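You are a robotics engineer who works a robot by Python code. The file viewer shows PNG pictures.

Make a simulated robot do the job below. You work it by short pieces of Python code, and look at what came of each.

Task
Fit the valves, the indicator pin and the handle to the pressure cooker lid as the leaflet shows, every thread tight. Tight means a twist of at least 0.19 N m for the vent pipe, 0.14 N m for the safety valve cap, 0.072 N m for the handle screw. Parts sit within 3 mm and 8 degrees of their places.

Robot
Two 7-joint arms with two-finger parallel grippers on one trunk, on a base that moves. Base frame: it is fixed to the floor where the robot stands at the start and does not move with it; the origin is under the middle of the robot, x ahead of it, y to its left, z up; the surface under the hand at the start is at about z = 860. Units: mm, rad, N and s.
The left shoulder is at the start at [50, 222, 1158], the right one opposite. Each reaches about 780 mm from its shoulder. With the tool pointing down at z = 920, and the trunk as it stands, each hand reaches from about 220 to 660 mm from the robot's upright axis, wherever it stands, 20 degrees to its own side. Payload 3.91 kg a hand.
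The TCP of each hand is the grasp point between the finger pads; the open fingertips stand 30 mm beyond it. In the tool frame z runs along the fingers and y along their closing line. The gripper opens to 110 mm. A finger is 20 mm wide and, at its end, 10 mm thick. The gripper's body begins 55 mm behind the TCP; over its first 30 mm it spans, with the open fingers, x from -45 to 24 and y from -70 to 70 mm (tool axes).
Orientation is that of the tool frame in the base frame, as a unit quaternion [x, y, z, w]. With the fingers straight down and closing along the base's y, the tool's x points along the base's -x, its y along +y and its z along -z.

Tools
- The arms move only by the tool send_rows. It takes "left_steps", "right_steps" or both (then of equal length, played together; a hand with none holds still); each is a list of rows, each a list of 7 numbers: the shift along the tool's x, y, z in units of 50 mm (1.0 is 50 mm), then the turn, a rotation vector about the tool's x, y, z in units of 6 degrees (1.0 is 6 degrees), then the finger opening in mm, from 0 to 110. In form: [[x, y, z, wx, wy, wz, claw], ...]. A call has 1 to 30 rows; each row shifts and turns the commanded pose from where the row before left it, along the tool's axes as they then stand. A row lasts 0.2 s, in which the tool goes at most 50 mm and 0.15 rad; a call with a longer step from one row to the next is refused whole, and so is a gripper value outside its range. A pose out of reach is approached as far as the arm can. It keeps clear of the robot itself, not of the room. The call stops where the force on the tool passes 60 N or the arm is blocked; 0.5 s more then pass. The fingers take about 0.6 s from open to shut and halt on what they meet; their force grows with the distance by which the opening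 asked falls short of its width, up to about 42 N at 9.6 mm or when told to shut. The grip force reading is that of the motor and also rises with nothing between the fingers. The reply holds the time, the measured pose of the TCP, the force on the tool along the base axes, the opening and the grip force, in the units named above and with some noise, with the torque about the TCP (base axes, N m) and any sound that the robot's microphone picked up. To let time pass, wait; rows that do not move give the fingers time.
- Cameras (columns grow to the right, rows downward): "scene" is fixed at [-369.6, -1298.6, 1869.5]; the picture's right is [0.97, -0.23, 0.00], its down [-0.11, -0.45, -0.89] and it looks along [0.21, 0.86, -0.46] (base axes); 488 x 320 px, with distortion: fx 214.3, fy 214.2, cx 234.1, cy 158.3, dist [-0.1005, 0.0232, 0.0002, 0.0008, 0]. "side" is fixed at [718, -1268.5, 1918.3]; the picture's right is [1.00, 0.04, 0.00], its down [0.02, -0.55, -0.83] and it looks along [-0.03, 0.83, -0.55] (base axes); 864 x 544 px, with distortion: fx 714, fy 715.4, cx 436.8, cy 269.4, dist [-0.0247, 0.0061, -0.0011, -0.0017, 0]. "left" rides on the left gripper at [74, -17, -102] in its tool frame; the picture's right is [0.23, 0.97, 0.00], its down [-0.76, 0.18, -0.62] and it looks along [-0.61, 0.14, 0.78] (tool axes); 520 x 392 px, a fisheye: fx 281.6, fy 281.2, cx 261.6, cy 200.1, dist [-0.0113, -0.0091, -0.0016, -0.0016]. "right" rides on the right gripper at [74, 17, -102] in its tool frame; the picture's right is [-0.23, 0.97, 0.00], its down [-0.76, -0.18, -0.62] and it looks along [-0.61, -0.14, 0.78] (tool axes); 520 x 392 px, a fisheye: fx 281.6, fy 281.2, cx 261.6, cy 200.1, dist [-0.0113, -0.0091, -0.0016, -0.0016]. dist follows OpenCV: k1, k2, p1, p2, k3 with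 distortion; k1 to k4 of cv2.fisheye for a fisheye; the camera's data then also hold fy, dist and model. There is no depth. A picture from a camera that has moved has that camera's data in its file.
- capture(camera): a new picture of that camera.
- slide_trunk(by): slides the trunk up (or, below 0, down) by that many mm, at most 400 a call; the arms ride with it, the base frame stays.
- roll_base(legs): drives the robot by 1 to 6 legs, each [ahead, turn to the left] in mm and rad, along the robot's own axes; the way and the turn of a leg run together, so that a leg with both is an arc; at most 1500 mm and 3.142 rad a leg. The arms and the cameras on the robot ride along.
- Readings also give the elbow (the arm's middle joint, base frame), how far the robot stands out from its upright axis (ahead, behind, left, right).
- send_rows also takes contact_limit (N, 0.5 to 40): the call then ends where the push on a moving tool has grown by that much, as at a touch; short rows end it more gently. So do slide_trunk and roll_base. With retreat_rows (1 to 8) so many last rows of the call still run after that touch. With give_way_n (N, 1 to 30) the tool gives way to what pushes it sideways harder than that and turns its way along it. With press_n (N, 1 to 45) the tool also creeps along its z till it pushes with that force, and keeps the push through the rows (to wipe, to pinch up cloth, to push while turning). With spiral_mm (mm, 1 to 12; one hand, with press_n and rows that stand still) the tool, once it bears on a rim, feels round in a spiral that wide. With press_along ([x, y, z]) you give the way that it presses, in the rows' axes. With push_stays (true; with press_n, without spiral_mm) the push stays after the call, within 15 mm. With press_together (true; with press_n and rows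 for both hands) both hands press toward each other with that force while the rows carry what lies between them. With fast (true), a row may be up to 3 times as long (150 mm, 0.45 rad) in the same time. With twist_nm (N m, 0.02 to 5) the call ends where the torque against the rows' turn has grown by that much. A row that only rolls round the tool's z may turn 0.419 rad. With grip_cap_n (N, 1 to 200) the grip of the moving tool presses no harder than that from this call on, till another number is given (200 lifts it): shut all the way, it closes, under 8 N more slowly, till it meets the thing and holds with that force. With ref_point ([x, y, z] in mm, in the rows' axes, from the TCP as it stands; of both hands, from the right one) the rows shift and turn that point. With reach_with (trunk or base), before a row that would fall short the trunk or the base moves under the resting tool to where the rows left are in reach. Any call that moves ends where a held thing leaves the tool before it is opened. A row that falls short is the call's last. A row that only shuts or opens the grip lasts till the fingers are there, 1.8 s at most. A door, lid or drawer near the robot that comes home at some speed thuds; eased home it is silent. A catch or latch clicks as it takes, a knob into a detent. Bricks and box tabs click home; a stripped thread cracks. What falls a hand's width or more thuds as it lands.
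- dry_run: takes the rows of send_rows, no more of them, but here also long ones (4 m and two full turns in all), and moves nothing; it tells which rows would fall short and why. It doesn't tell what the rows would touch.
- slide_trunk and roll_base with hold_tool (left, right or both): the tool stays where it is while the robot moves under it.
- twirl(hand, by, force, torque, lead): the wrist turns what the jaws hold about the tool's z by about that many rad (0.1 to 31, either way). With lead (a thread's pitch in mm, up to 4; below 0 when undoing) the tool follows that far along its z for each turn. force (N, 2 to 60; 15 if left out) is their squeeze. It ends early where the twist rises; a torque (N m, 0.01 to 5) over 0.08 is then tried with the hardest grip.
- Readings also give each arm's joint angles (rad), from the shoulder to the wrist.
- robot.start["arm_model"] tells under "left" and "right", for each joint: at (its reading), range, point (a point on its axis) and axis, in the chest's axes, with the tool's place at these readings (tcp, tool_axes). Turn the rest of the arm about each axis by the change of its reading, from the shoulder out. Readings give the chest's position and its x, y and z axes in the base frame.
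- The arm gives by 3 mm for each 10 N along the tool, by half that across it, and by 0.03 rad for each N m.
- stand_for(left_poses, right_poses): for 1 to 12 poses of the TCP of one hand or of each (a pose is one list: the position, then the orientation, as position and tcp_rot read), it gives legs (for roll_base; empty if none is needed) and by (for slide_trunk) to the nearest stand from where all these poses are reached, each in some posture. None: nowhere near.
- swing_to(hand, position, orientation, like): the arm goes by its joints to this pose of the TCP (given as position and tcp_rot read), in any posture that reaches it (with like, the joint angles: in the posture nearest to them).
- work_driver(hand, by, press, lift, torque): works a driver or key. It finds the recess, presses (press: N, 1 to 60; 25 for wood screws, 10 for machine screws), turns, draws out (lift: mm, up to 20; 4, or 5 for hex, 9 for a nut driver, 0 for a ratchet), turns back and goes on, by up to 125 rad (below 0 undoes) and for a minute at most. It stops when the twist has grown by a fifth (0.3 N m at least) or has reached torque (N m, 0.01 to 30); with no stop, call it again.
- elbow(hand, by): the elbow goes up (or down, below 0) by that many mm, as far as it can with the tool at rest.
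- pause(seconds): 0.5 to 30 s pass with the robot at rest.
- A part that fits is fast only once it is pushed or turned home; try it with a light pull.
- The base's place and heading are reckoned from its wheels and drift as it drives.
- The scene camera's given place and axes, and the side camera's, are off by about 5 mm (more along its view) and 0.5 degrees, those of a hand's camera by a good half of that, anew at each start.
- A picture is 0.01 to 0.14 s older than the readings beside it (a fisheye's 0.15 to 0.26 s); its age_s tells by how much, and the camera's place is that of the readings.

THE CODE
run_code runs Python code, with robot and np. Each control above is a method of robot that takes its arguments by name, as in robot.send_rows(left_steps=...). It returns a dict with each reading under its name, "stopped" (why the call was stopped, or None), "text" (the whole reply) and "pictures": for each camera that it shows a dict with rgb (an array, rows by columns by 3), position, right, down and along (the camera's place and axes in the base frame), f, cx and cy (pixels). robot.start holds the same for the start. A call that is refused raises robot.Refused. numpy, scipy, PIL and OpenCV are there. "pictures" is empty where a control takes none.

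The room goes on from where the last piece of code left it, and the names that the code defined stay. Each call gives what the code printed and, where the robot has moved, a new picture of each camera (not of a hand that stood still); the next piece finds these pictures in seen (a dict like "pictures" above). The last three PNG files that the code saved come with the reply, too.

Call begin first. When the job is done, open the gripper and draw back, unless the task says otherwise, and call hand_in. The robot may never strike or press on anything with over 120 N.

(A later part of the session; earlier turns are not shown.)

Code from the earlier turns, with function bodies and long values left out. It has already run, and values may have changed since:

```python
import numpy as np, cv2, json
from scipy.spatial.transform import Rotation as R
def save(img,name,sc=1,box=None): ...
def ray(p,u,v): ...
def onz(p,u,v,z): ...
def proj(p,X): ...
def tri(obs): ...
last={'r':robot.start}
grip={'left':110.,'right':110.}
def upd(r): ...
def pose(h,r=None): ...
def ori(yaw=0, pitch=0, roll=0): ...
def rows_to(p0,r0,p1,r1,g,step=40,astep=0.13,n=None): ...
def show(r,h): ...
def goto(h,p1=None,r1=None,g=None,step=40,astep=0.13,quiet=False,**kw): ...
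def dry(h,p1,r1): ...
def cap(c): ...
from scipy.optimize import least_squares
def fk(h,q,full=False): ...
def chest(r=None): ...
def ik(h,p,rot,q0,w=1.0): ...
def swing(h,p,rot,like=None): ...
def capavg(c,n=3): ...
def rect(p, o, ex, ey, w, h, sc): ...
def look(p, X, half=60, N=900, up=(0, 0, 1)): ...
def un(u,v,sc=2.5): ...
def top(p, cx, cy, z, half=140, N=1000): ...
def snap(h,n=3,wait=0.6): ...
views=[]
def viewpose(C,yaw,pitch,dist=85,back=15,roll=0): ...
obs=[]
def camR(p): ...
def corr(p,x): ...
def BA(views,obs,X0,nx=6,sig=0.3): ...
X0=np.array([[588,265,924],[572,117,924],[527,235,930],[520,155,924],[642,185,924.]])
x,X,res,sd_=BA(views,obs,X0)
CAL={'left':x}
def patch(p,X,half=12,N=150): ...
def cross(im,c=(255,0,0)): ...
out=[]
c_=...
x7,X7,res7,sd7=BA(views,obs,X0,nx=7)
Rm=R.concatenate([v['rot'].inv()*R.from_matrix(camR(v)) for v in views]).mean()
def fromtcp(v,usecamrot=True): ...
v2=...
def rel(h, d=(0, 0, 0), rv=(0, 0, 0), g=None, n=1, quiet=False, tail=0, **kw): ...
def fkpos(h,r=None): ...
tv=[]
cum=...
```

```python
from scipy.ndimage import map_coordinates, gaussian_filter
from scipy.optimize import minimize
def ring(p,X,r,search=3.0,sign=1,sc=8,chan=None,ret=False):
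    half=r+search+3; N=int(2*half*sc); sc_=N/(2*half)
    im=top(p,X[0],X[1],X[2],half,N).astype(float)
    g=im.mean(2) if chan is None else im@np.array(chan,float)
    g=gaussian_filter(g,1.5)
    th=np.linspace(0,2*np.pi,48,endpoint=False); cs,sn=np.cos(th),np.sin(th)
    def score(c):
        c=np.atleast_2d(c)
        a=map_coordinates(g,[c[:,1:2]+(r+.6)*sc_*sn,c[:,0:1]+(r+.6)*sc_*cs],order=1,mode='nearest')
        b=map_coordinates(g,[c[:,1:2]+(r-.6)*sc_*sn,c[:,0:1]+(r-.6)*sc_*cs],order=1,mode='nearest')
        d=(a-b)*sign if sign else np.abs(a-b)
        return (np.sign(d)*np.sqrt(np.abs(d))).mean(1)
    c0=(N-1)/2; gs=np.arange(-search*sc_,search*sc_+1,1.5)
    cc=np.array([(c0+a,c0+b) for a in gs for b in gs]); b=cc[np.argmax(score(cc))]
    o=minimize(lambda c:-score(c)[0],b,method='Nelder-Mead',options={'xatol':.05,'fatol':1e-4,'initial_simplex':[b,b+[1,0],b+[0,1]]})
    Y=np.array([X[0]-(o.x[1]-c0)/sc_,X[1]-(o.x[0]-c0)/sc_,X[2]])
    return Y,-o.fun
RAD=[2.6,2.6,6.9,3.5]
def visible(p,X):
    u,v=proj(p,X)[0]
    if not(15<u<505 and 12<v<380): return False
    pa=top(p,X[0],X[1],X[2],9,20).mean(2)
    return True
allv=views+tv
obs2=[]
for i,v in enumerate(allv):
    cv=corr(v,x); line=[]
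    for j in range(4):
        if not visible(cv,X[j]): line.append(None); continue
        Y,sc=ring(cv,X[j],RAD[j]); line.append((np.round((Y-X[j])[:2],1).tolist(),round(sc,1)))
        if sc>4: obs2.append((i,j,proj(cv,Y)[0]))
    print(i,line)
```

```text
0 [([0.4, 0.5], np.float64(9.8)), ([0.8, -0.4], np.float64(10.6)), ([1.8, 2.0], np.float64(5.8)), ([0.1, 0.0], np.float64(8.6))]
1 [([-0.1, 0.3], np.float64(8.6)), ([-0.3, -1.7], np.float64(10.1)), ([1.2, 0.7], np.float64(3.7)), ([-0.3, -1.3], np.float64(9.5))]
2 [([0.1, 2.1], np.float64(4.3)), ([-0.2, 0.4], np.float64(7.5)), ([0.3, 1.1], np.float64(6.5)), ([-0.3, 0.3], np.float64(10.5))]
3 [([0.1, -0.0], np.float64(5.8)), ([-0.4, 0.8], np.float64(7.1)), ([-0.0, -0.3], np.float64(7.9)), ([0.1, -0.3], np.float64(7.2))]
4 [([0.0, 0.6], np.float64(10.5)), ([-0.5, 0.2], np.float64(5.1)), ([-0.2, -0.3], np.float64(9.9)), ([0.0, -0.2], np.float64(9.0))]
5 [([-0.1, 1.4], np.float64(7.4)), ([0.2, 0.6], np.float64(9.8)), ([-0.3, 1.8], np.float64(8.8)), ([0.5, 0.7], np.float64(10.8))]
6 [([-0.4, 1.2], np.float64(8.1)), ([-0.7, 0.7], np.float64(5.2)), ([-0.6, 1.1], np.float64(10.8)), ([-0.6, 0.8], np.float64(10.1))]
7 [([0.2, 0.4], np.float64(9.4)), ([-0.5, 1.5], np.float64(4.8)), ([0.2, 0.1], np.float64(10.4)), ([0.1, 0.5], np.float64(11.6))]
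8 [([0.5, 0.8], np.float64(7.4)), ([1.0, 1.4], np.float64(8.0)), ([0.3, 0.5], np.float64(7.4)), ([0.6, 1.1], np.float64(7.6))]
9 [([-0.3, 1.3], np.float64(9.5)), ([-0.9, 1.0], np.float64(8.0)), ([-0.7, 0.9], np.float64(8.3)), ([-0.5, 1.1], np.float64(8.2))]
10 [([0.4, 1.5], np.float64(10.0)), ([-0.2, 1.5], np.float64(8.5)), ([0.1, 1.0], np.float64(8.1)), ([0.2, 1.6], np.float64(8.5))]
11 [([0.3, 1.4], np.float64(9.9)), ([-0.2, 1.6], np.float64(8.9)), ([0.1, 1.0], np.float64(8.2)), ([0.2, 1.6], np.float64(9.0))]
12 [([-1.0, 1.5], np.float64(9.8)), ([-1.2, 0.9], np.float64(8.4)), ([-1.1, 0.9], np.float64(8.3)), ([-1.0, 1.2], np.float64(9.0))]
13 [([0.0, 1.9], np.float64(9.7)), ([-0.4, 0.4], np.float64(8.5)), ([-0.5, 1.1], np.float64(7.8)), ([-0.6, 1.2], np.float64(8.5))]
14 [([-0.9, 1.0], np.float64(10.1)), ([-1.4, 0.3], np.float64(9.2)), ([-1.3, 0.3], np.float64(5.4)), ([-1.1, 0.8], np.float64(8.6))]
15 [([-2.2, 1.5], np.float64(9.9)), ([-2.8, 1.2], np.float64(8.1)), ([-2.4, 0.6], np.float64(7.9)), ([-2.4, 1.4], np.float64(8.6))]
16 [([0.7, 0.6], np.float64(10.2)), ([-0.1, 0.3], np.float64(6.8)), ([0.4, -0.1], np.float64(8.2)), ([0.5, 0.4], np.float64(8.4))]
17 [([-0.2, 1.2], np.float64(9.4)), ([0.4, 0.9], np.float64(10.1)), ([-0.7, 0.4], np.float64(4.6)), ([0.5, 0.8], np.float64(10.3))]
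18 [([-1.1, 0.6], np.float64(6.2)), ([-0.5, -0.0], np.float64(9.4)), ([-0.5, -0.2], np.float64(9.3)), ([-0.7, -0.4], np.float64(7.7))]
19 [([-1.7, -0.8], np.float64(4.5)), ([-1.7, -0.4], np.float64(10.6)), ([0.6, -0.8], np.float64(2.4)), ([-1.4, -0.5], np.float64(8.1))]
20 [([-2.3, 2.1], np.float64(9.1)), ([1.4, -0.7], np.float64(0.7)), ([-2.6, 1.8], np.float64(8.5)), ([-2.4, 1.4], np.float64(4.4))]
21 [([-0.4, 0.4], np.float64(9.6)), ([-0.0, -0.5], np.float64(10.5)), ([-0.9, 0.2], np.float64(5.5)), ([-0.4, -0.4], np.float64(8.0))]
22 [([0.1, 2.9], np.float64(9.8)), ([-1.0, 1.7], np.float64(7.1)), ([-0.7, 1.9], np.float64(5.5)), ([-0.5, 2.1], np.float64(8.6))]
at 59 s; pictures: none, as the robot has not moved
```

```python
OFF={'left':np.array([74,-17,-102.]),'right':np.array([74,17,-102.])}
RM={'left':Rm}
def fuse(v):
    h=v['hand']; q=dict(v); r1=R.from_matrix(camR(v))*RM[h].inv()
    rot=R.concatenate([r1,v['rot']]).mean([.55,.45])
    t=0.5*(v['tcp']+v['position']-r1.apply(OFF[h]))
    q['T']=t; q['Rt']=rot
    q['position']=t+rot.apply(OFF[h]); q['right'],q['down'],q['along']=(rot*RM[h]).as_matrix().T
    return q
def shift(v,d):
    q=dict(v); dR=R.from_rotvec(d[3:6])
    q['T']=v['T']+d[:3]; q['Rt']=dR*v['Rt']; h=v['hand']
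    q['position']=q['T']+q['Rt'].apply(OFF[h]); q['right'],q['down'],q['along']=(q['Rt']*RM[h]).as_matrix().T
    return q
def BA2(views,obs,X0,x0=None,sig=0.25,sp=0.6,sr=0.0012,fixX=False):
    n=len(views); m=len(X0)
    byv=[[(j,uv) for i2,j,uv in obs if i2==i] for i in range(n)]
    def f(z):
        x=z[:6];X=z[6:6+3*m].reshape(-1,3);D=z[6+3*m:].reshape(-1,6)
        res=[]
        for i,v in enumerate(views):
            if byv[i]:
                cv=corr(shift(v,D[i]),x)
                res.append(((proj(cv,X[[j for j,_ in byv[i]]])-np.array([uv for _,uv in byv[i]]))/sig).ravel())
        return np.r_[np.concatenate(res),x[:3]/3,x[3:6]/0.006,(D[:,:3]/sp).ravel(),(D[:,3:]/sr).ravel(),((X-X0)/(0.05 if fixX else 100)).ravel()]
    s_=least_squares(f,np.r_[np.zeros(6) if x0 is None else x0,np.ravel(X0),np.zeros(6*n)],loss='soft_l1',f_scale=1.5,x_scale=np.r_[[1]*3,[.003]*3,[1]*(3*m),([1]*3+[.003]*3)*n],max_nfev=40)
    cov=np.linalg.inv(s_.jac.T@s_.jac); z=s_.x
    return z[:6],z[6:6+3*m].reshape(-1,3),z[6+3*m:].reshape(-1,6),f(z)[:2*len(obs)].reshape(-1,2)*sig,np.sqrt(np.diag(cov))
fv=[fuse(v) for v in allv]
ob=[o for o in obs2]+[o for o in obs if o[1]==4]
ob=[o for o in ob if (o[0],o[1]) not in [(0,2),(2,0),(7,1),(14,2),(17,2),(19,0),(20,3)]]
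import time; t0=time.time()
xc,XL,D,res,sg=BA2(fv,ob,X,x)
print(time.time()-t0,xc[:3],np.degrees(xc[3:]),'sd',sg[:3],np.degrees(sg[3:6])); print(XL); print(sg[6:21].reshape(-1,3)); print(res.std(0),np.abs(res).max())
print('spacing',np.linalg.norm(XL[0]-XL[1]))
print(D[:,:3].std(0),np.degrees(D[:,3:].std(0)))
for v,d in zip(fv[9:],D[9:]): print(v['cum'],v['T']+d[:3]-v['cum'],v['fk']-v['T']-d[:3])
```

```text
6.457643270492554 [ 1.96  0.63 -2.47] [-0.06  0.22  0.11] sd [0.58 0.92 1.29] [0.11 0.17 0.18]
[[585.58 266.32 927.58]
 [569.32 119.1  928.06]
 [525.65 234.35 936.24]
 [517.39 158.97 933.15]
 [637.   185.9  931.12]]
[[0.41 0.49 1.17]
 [0.37 0.42 1.18]
 [0.4  0.41 1.17]
 [0.39 0.35 1.17]
 [0.44 0.38 1.19]]
[0.23 0.24] 1.0494029701350769
spacing 148.11877176956776
[0.47 0.41 0.38] [0.02 0.01 0.05]
[0. 0. 0.] [ 559.9   191.44 1000.06] [ 0.44 -0.05 -0.54]
[1. 0. 0.] [ 559.04  192.4  1001.18] [ 0.88  0.51 -0.52]
[2. 0. 0.] [ 558.51  192.27 1000.92] [ 0.75 -0.06 -0.59]
[2. 1. 0.] [558.91 192.76 999.93] [ 0.47 -0.4  -0.61]
[2. 2. 0.] [559.2  192.6  999.84] [ 0.46  0.28 -0.41]
[ 2.  2. -1.] [559.16 192.69 999.79] [ 0.46  0.23 -0.38]
[ 2.  2. -3.] [ 558.83  191.7  1000.76] [0.87 0.31 0.04]
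[0. 0. 0.] [ 558.98  192.5  1000.25] [ 0.4  -0.07 -0.98]
[ 0. 40.  0.] [ 558.64  191.8  1000.54] [ 0.35  0.09 -1.41]
[  0. -40.   0.] [ 559.02  193.75 1003.62] [ 0.61  0.6  -0.3 ]
[-50. -40.   0.] [ 558.55  194.   1001.01] [-0.19 -0.73 -1.15]
[-50.  40.   0.] [ 556.26  193.01 1000.09] [-0.11  0.04 -2.5 ]
[-30.   0.  60.] [ 557.19  192.42 1000.4 ] [-0.99  0.39 -1.82]
[0. 0. 0.] [ 558.63  195.55 1001.61] [-1.31 -1.08 -0.39]
at 59 s; pictures: none, as the robot has not moved
```

```python
CAL['left']=xc
LID0=XL.copy()
def S(h,n=3,wait=0.6):
    return corr(fuse(snap(h,n,wait)),CAL[h])
def toolcam(h,p):
    # the same picture with camera placed in tool coordinates
    q=dict(p); q['position']=OFF[h].copy(); q['right'],q['down'],q['along']=RM[h].as_matrix().T
    return corr(q,CAL[h])
def drawpts(p,pts,sc=4,box=None,col=(255,0,0),lines=None):
    box=box or (0,0,p['rgb'].shape[1],p['rgb'].shape[0])
    im=cv2.resize(p['rgb'][box[1]:box[3],box[0]:box[2]],None,fx=sc,fy=sc,interpolation=cv2.INTER_CUBIC)
    for u,v in proj(p,pts):
        cv2.circle(im,(int(round((u+.5-box[0])*sc-.5)),int(round((v+.5-box[1])*sc-.5))),2,col,-1)
    return im
goto('left',[560,330,1000],ori(0,0))
ims=[];fpics=[]
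for g in [80,30,8,0]:
    r=rel('left',g=g,tail=3)
    p=S('left'); p['gap']=last['r']['left_finger_gap']; fpics.append(p)
    gp=p['gap']
    pts=[[a,b*gp/2,z] for a in(-10,10) for b in(-1,1) for z in (30,20,10,0)]
    ims.append(drawpts(toolcam('left',p),pts,3,(140,90,390,260)))
save(np.vstack([np.hstack(ims[:2]),np.hstack(ims[2:])]),'a.png')
```

```text
left t=60.5 pos [560.1 327.2 998. ] z [-0.  0. -1.] yaw 0.1 F [-0.3, 0.3, 0.3] M [-0.03, 0.02, 0.0] gap 110.1 gf 0.0 stop None
left t=61.6 pos [560.  326.8 998. ] z [-0.  0. -1.] yaw 0.1 F [0.0, 0.2, 0.2] M [0.02, 0.01, 0.02] gap 80.0 gf 0.0 stop None
left t=63.6 pos [560.1 326.7 998. ] z [-0.  0. -1.] yaw 0.1 F [-1.2, -0.3, -0.6] M [0.0, -0.04, 0.04] gap 30.3 gf 0.1 stop None
left t=65.4 pos [560.1 326.7 998. ] z [-0.  0. -1.] yaw 0.1 F [-1.0, 0.3, 0.1] M [0.02, 0.01, 0.03] gap 8.7 gf 0.0 stop None
left t=67.2 pos [560.1 326.7 998. ] z [-0.  0. -1.] yaw 0.1 F [0.4, -0.2, 0.1] M [0.01, -0.01, 0.02] gap 0.0 gf 32.3 stop None
at 68 s; pictures: scene, left, side, a.png
```

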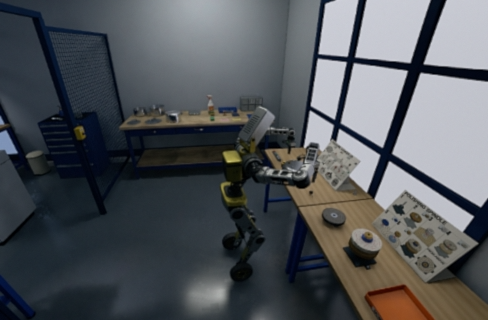

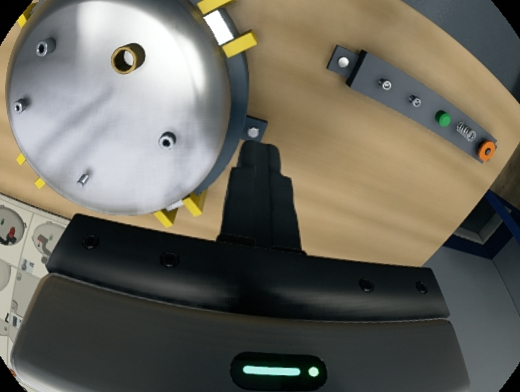

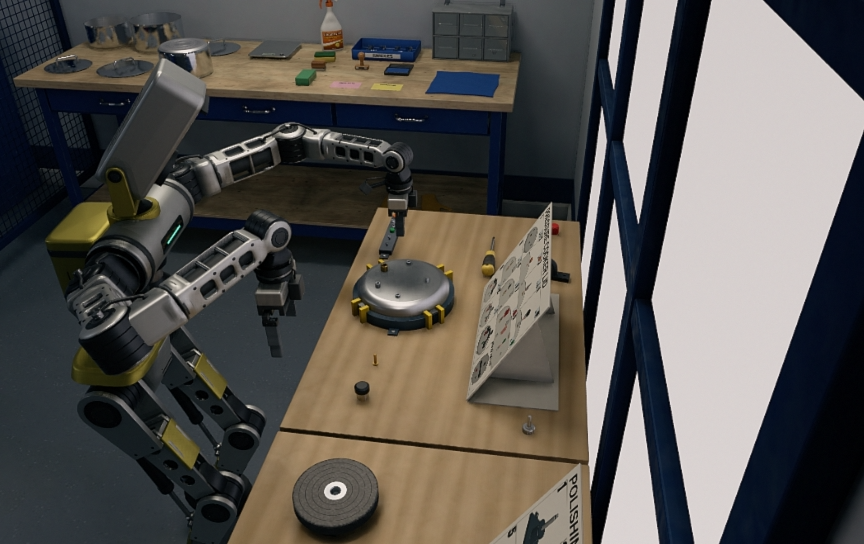

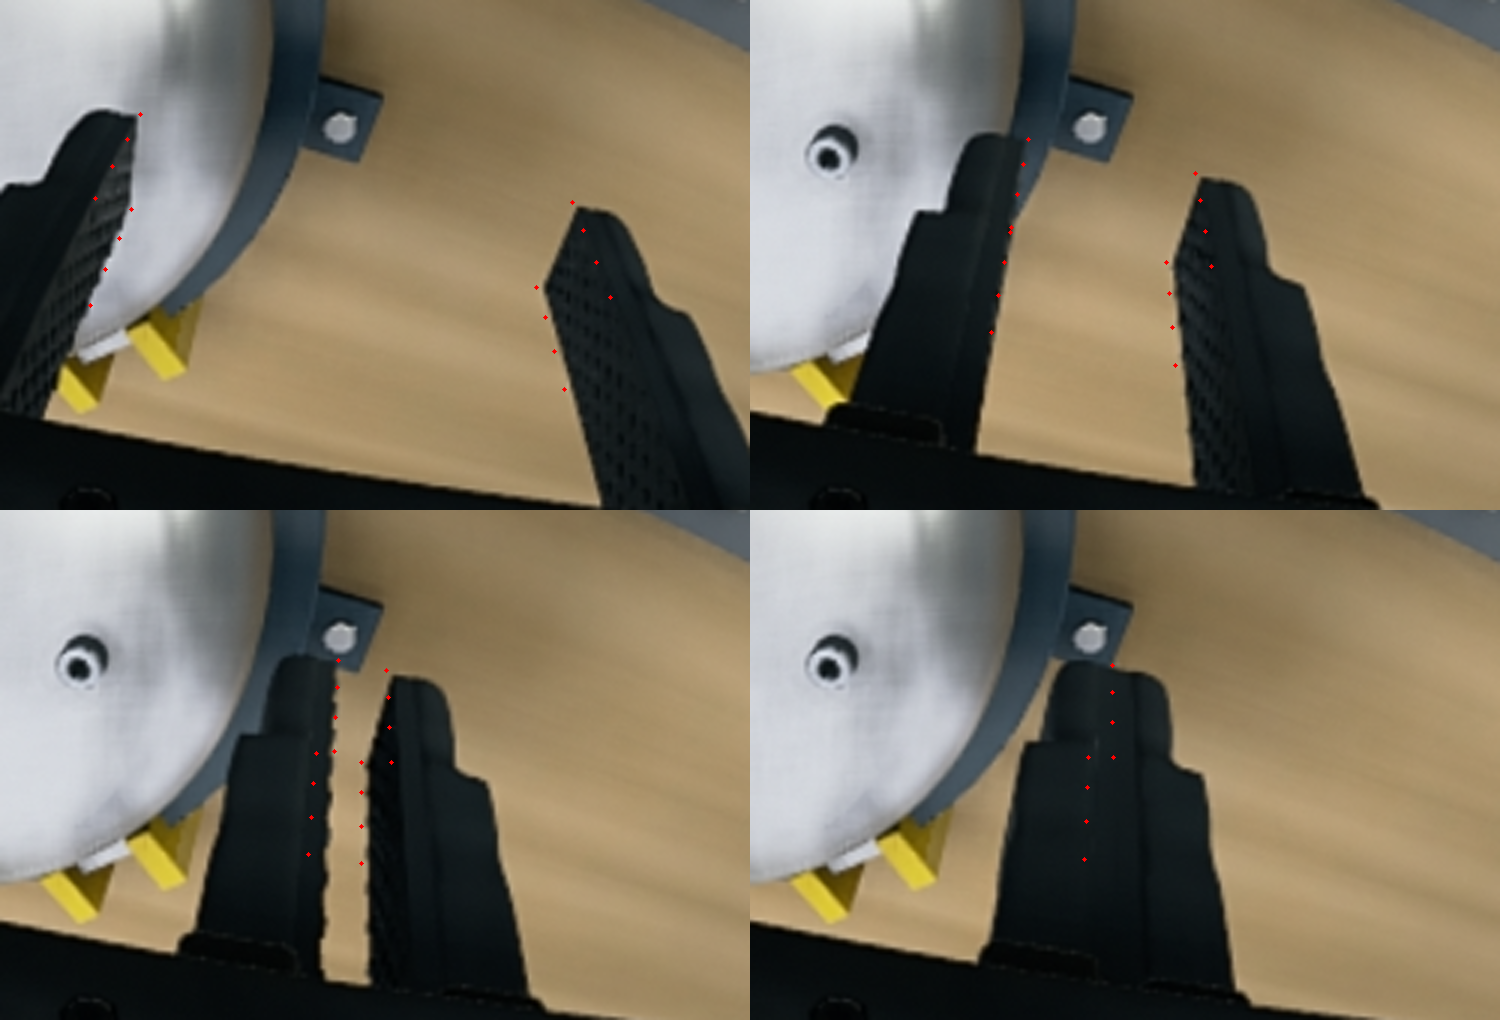

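```python
FO=[(80,1,-1,137,117),(80,1,1,579,207),(80,-1,-1,132,205),(80,-1,1,545,287),(30.3,1,-1,275,139),(30.3,1,1,451,177),(30.3,-1,1,424,258),(8.7,1,-1,334,150),(8.7,1,1,392,166),(8.7,-1,1,368,252)]
FO=[(g,a,b,np.array([(u+.5)/3-.5+140,(v+.5)/3-.5+90])) for g,a,b,u,v in FO]
def BA3(views,obs,X0,x0,FO,h,sig=0.25,sp=0.6,sr=0.0012):
    n=len(views); m=len(X0)
    byv=[[(j,uv) for i2,j,uv in obs if i2==i] for i in range(n)]
    tc=dict(views[0]); tc['position']=OFF[h].copy(); tc['right'],tc['down'],tc['along']=RM[h].as_matrix().T
    def f(z):
        x=z[:6];w,e=z[6:8];X=z[8:8+3*m].reshape(-1,3);D=z[8+3*m:].reshape(-1,6)
        res=[]
        for i,v in enumerate(views):
            if byv[i]:
                cv=corr(shift(v,D[i]),x)
                res.append(((proj(cv,X[[j for j,_ in byv[i]]])-np.array([uv for _,uv in byv[i]]))/sig).ravel())
        fr=(proj(corr(tc,x),[[a*w,b*(g/2+e),30] for g,a,b,_ in FO])-np.array([o[3] for o in FO])).ravel()/0.5
        return np.r_[np.concatenate(res),fr,x[:3]/3,x[3:6]/0.006,(D[:,:3]/sp).ravel(),(D[:,3:]/sr).ravel()]
    s_=least_squares(f,np.r_[x0,9.5,.9,np.ravel(X0),np.zeros(6*n)],loss='soft_l1',f_scale=1.5,x_scale=np.r_[[1]*3,[.003]*3,1,1,[1]*(3*m),([1]*3+[.003]*3)*n],max_nfev=40)
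    cov=np.linalg.inv(s_.jac.T@s_.jac); z=s_.x
    print('w,e',z[6:8],'finger res',f(z)[2*len(obs):2*len(obs)+2*len(FO)]*.5)
    return z[:6],z[8:8+3*m].reshape(-1,3),z[8+3*m:].reshape(-1,6),f(z)[:2*len(obs)].reshape(-1,2)*sig,np.sqrt(np.diag(cov))
xc,XL,D,res,sg=BA3(fv,ob,XL,xc,FO,'left')
print(xc[:3],np.degrees(xc[3:]),'sd',sg[:3],np.degrees(sg[3:6])); print(XL,res.std(0),np.linalg.norm(XL[0]-XL[1]))
CAL['left']=xc; LID0=XL.copy()
rel('left',g=110,tail=2,quiet=True)
rv=[]
C=np.array([520,495,880.])
for yaw,pitch,d in [(0,0,75),(0,30,85),(-40,20,85)]:
    pp,o=viewpose(C,yaw,pitch,d,5); goto('left',pp,o); rv.append(S('left'))
save(top(rv[0],520,500,878,110,1100)[300:800],'a.png')
save(look(rv[1],C,105,1400)[450:950],'b.png')
save(look(rv[2],C,105,1400)[350:1050],'c.png')
```

```text
w,e [9.37 0.93] finger res [-0.05 -0.32 -0.46 -0.22 -1.34  0.2  -0.37 -0.51 -0.14  0.54  0.09 -0.   -0.14  0.97  0.27  0.8   0.34 -0.53  0.2  -0.64]
[ 1.34  0.55 -2.13] [-0.06  0.3   0.05] sd [0.36 0.34 0.76] [0.11 0.13 0.13]
[[585.48 265.92 927.56]
 [569.47 118.92 928.06]
 [525.69 233.89 936.22]
 [517.57 158.62 933.15]
 [636.94 185.71 931.11]] [0.23 0.24] 147.87733676671115
left t=70.7 pos [515.7 495.4 953. ] z [ 0. -0. -1.] yaw 0.0 F [0.3, 0.4, 0.7] M [0.0, 0.05, -0.01] gap 109.9 gf 0.1 stop None
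left t=72.7 pos [475.4 494.7 953.6] z [ 0.5   0.   -0.87] yaw -0.1 F [-0.4, 0.0, -0.5] M [0.01, 0.01, -0.01] gap 109.9 gf 0.1 stop None
left t=76.0 pos [493.1 517.1 958.5] z [ 0.26 -0.23 -0.94] yaw -40.0 F [-0.5, -0.8, -0.6] M [0.0, -0.03, -0.01] gap 109.9 gf 0.1 stop None
at 77 s; pictures: scene, left, side, a.png, b.png, c.png
```

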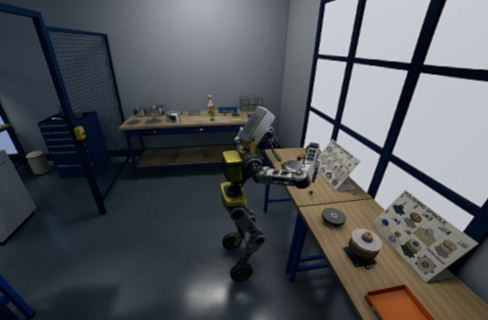

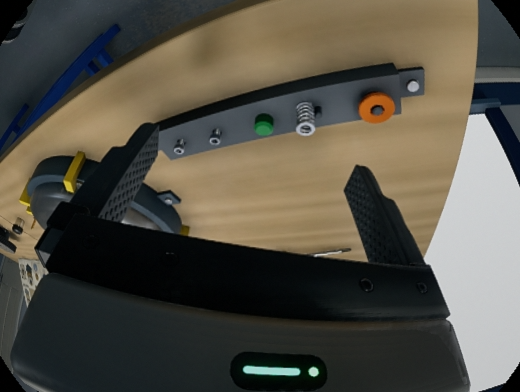

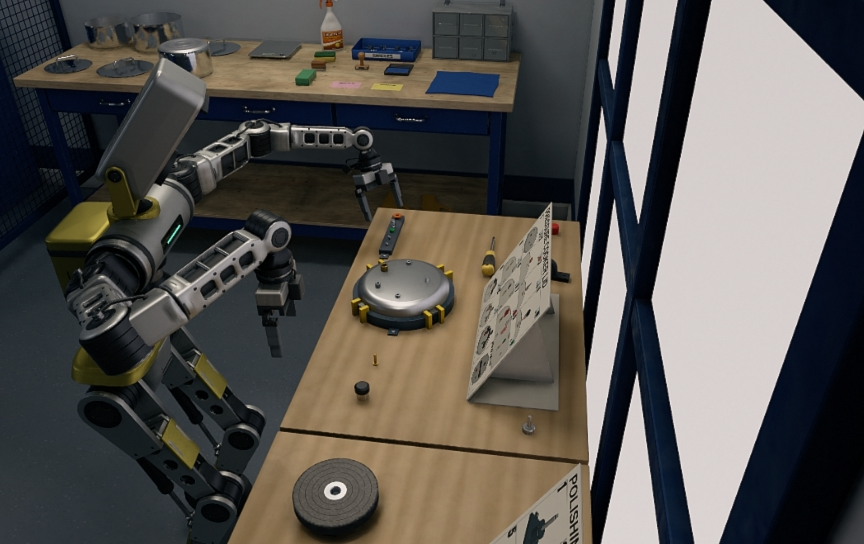

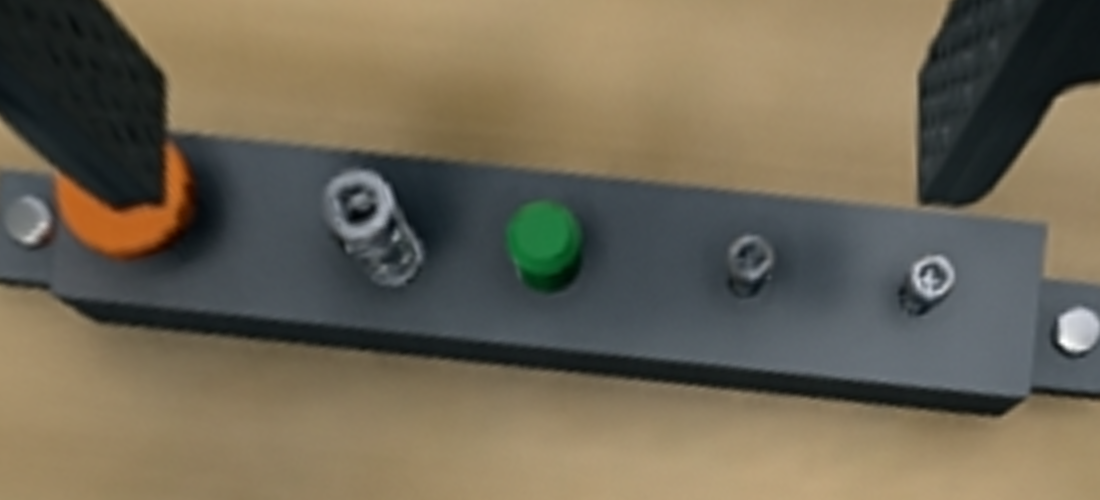

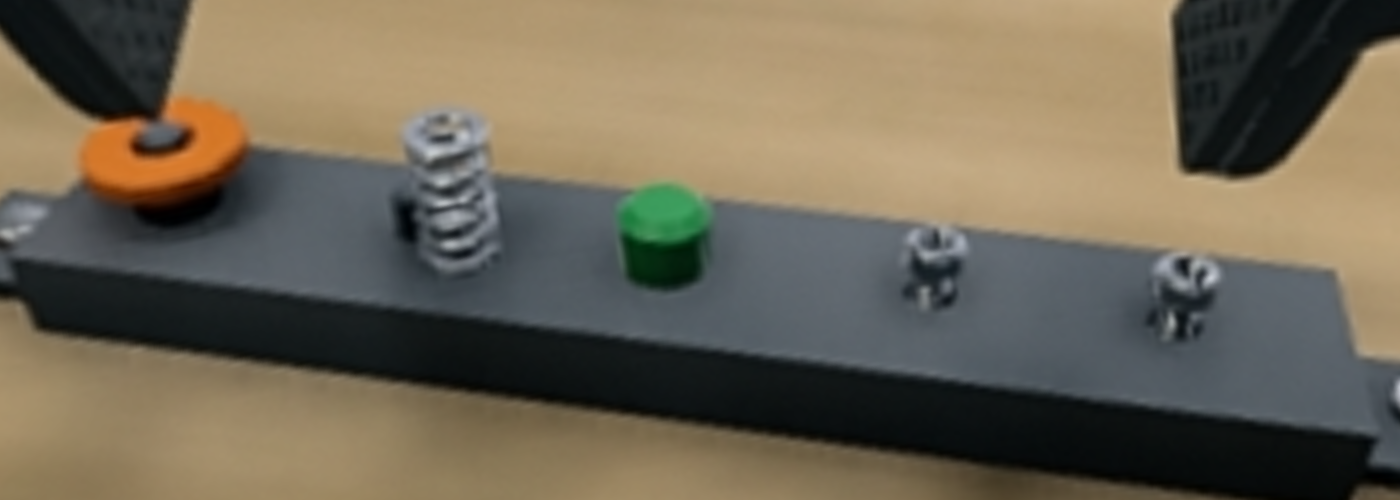

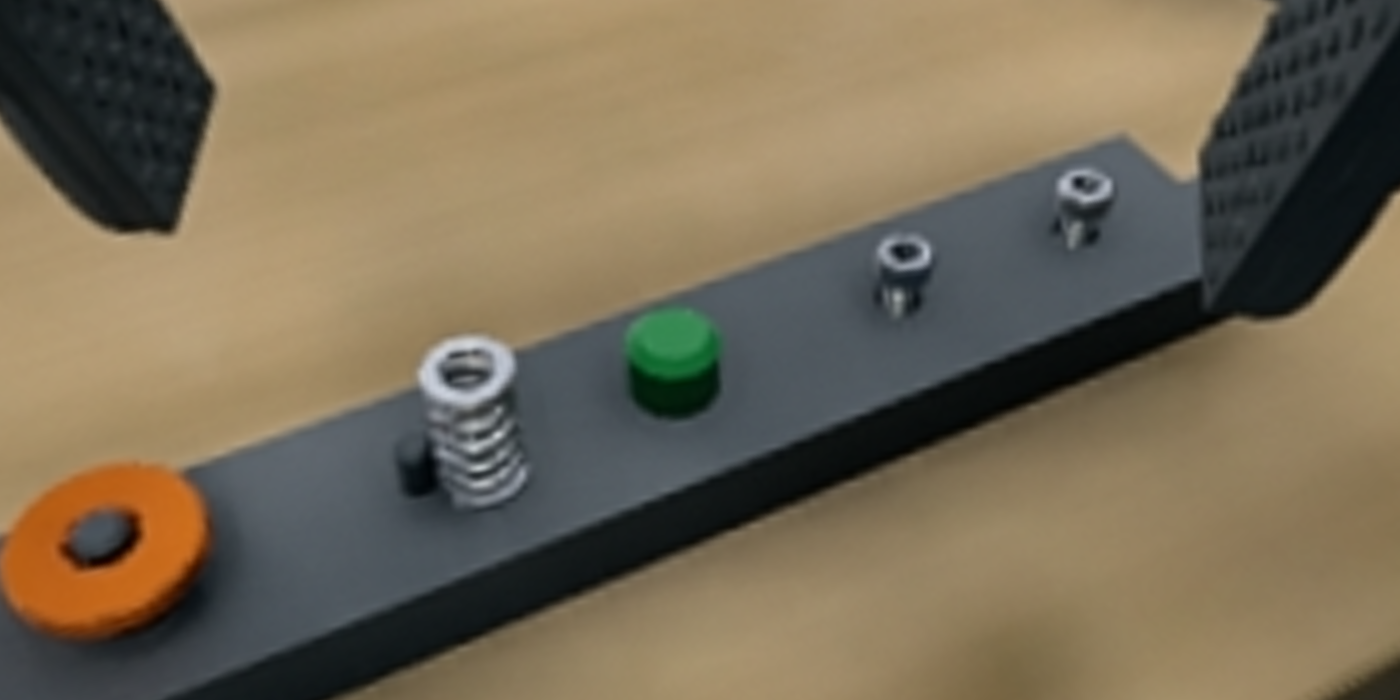

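```python
def lookpix(p,X,half,N,u,v,up=(0,0,1)):
    d=np.array(X,float)-p['position']; d/=np.linalg.norm(d)
    ex=np.cross(d,up); ex/=np.linalg.norm(ex); ey=np.cross(d,ex)
    Y=np.array(X)+((u+.5)*2*half/N-half)*ex+((v+.5)*2*half/N-half)*ey
    return (p,*proj(p,Y)[0])
def toppix(p,cx,cy,z,half,N,u,v):
    return (p,*proj(p,[cx+half-(v+.5)*2*half/N,cy+half-(u+.5)*2*half/N,z])[0])
A=lambda u,v:toppix(rv[0],520,500,878,110,1100,u,v+300)
B=lambda u,v:lookpix(rv[1],C,105,1400,u,v+450)
Cc=lambda u,v:lookpix(rv[2],C,105,1400,u,v+350)
RK={}
for n,o in dict(washer=[B(162,147),Cc(103,544)],peg=[B(160,135),Cc(103,532)],spring=[A(358,204),B(445,131),Cc(467,369)],springbase=[A(391,256),B(458,254),Cc(484,478)],
   green=[A(544,233),B(664,205),Cc(673,337)],s1=[A(751,257),B(936,239),Cc(904,253)],s2=[A(933,275),B(1187,268),Cc(1084,185)],
   rackc=[A(1047,224),B(1335,271),Cc(1122,134)],rackc2=[A(1030,395),B(1375,436)]).items():
    RK[n],e=tri(o); print(n,RK[n],e)
```

```text
washer [527.82 579.96 887.53] [0.51, 0.51]
peg [527.18 579.31 890.25] [0.47, 0.47]
spring [518.84 531.63 899.18] [0.2, 0.54, 0.45]
springbase [519.17 532.13 876.63] [0.13, 0.39, 0.51]
green [518.79 500.26 887.88] [0.28, 0.76, 0.8]
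s1 [514.34 461.08 887.82] [0.27, 0.75, 0.78]
s2 [510.84 426.83 887.96] [0.37, 0.66, 0.75]
rackc [525.32 400.56 877.69] [0.21, 0.7, 0.75]
rackc2 [490.71 404.48 878.77] [0.24, 0.24]
at 77 s; pictures: none, as the robot has not moved
```

```python
goto('left',[420,450,1100],ori(0,0))
goto('right',[370,-300,1120],ori(0,0))
print(robot.stand_for(right_poses=[[865,-252,900]+list(map(float,ori().as_quat()))])['text'])
print(robot.stand_for(left_poses=[[989,533,910]+list(map(float,ori().as_quat()))])['text'])
r=upd(robot.roll_base(legs=[[170,0]],contact_limit=10)); print(r['text'])
```

```text
left t=78.5 pos [ 419.5  449.4 1097.5] z [ 0.    0.01 -1.  ] yaw -0.2 F [-0.3, 0.5, 0.8] M [-0.02, -0.04, -0.02] gap 109.9 gf 0.1 stop None
right t=79.4 pos [ 368.7 -299.6 1120.5] z [ 0.  0. -1.] yaw 0.2 F [0.7, -0.4, -0.4] M [-0.01, 0.03, 0.01] gap 110.1 gf 0.0 stop None
legs: [[0.0, 0.321], [237.2, 0.0], [0.0, 0.202]]
by: -200.0
legs: [[0.0, 1.077], [1107.4, 0.0], [0.0, -2.648]]
by: 0.0
time: 83.4
left_position: [587.8, 449.9, 1097.6]
left_tcp_rot: [0.003, 1.0, 0.005, 0.002]
left_force: [0.0, -0.5, -0.7]
left_moment: [0.0, 0.07, 0.01]
left_finger_gap: 109.9
left_gripper_force: 0.0
left_joint angles: [2.025, 1.262, -1.705, 1.515, 1.682, -1.876, 0.255]
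left_elbow: [319.6, 498.4, 1197.9]
right_position: [539.4, -300.3, 1120.4]
right_tcp_rot: [0.0, 1.0, 0.0, -0.001]
right_force: [0.7, 0.3, -1.7]
right_moment: [0.01, 0.0, 0.0]
right_finger_gap: 110.1
right_gripper_force: 0.2
right_joint angles: [2.101, 1.159, -1.662, 1.934, -1.222, 1.861, -2.325]
right_elbow: [341.5, -485.9, 1222.8]
trunk travel left (down, up): [-395.0, 87.0]
robot x, y, heading: [168.8, -2.7, -0.001]
stands out: [465.0, 293.0, 556.0, 551.0]
chest position: [169.1, -1.0, 1151.9]
chest axes: [[1.0, 0.0001, -0.0005], [-0.0001, 1.0, 0.0], [0.0005, 0.0, 1.0]]
at 83 s; pictures: scene, right, left, side
```

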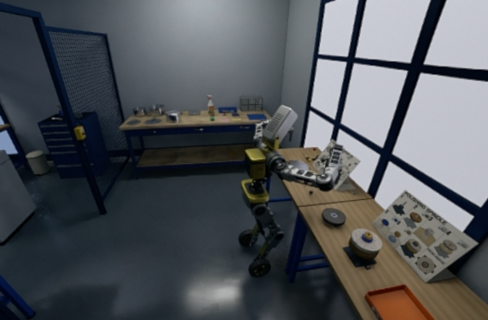

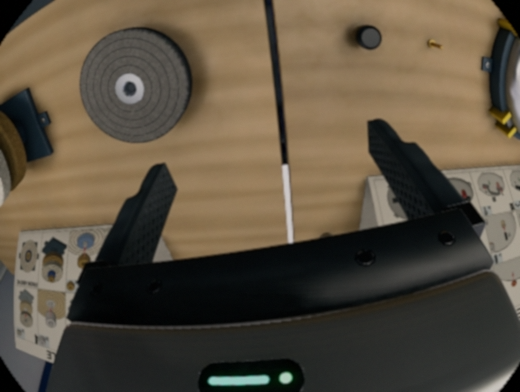

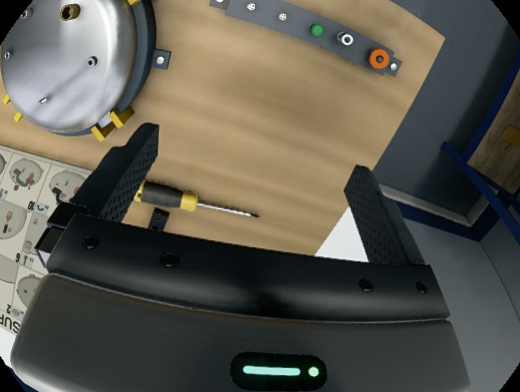

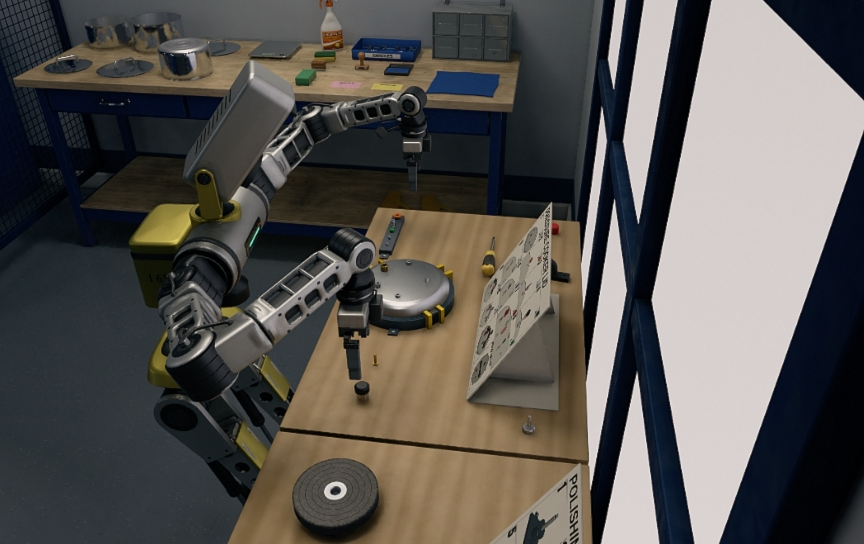

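```python
def safe_goto(h,p,o,**kw):
    rows=rows_to(*pose(h),p,o,grip[h],60,0.2)[:30]
    t=robot.dry_run(**{h+'_steps':rows})['text']
    if 'every row' not in t: print('NOT REACHED',t); return None
    return goto(h,p,o,**kw)
hv=[]
if safe_goto('left',[780,430,1050],ori(-10,15)): hv.append(S('left'))
if safe_goto('left',[850,420,1050],ori(-45,25)): hv.append(S('left'))
for i,v in enumerate(hv): save(np.rot90(v['rgb'],2).copy(),'ab'[i]+'.png',2.5)
```

```text
left t=84.9 pos [ 783.5  427.5 1048.4] z [ 0.25 -0.04 -0.97] yaw -9.6 F [-0.2, -0.3, -0.6] M [-0.03, 0.01, 0.01] gap 109.9 gf 0.0 stop None
NOT REACHED left hand would fall short: row 2, 3, 4 (row 2: joint 4 at its end (1 is at the shoulder); short by 7.0 mm and 0.052 rad; no clear posture reaches the last pose from here; it does with the base 100.0 mm ahead and 0.0 to the left; it does with the tool turned by [0.332, -0.332, 0.227] rad about the base axes; with reach_with the robot looks for a place from which the rows are in reach)
at 85 s; pictures: scene, left, side, a.png
```

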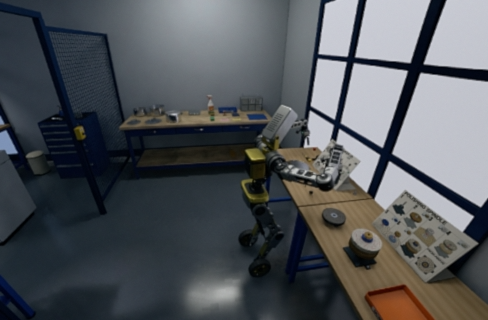

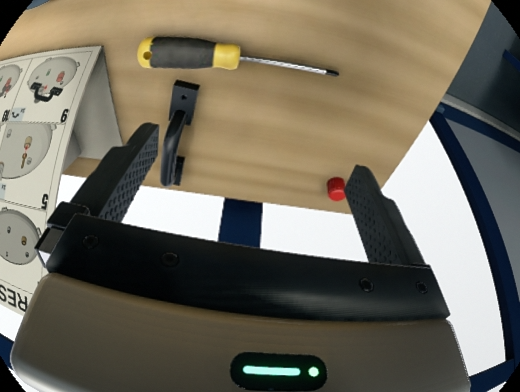

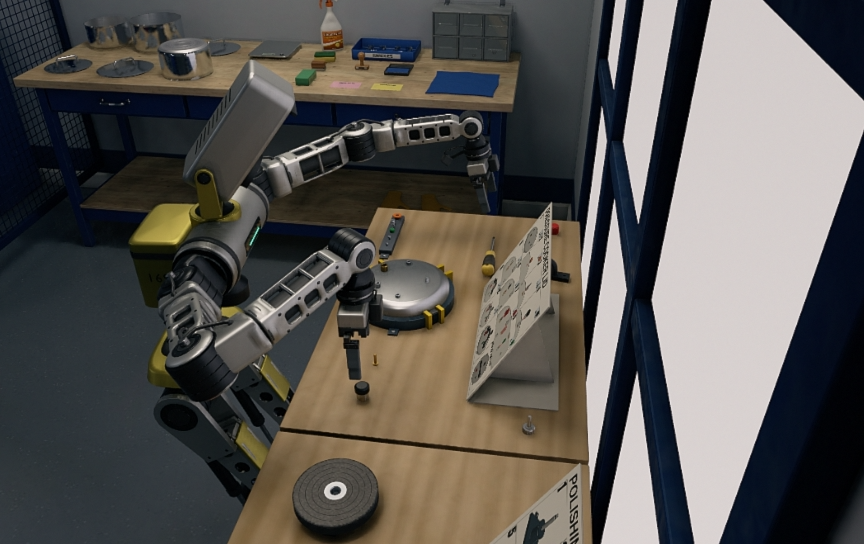

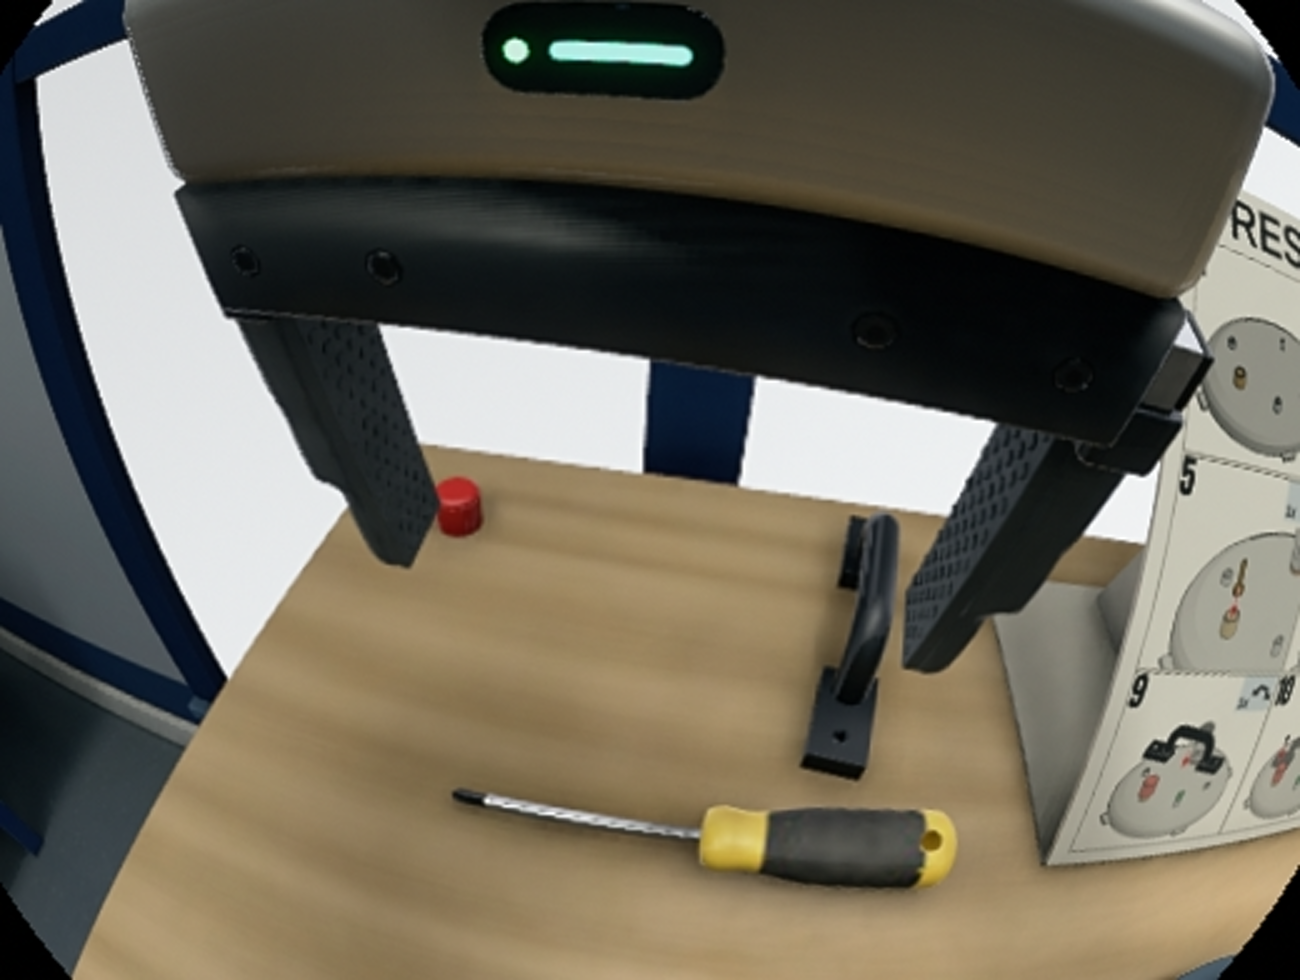

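```python
if safe_goto('left',[800,340,1040],ori(5,25)): hv.append(S('left'))
if safe_goto('left',[770,520,1040],ori(-15,25)): hv.append(S('left'))
tl=[]
for v in hv: tl.append(top(v,900,420,870,170,760))
save(np.hstack(tl[:2]),'a.png'); save(tl[2],'b.png')
```

```text
left t=86.5 pos [ 794.6  340.8 1039.4] z [ 0.43  0.04 -0.9 ] yaw 5.2 F [-0.1, -0.6, 0.0] M [0.04, 0.01, -0.01] gap 109.9 gf 0.0 stop None
left t=88.6 pos [ 772.8  520.9 1044.1] z [ 0.41 -0.11 -0.91] yaw -14.8 F [0.1, -0.5, -0.1] M [-0.01, 0.03, -0.01] gap 109.9 gf 0.0 stop None
at 89 s; pictures: scene, left, side, a.png, b.png
```

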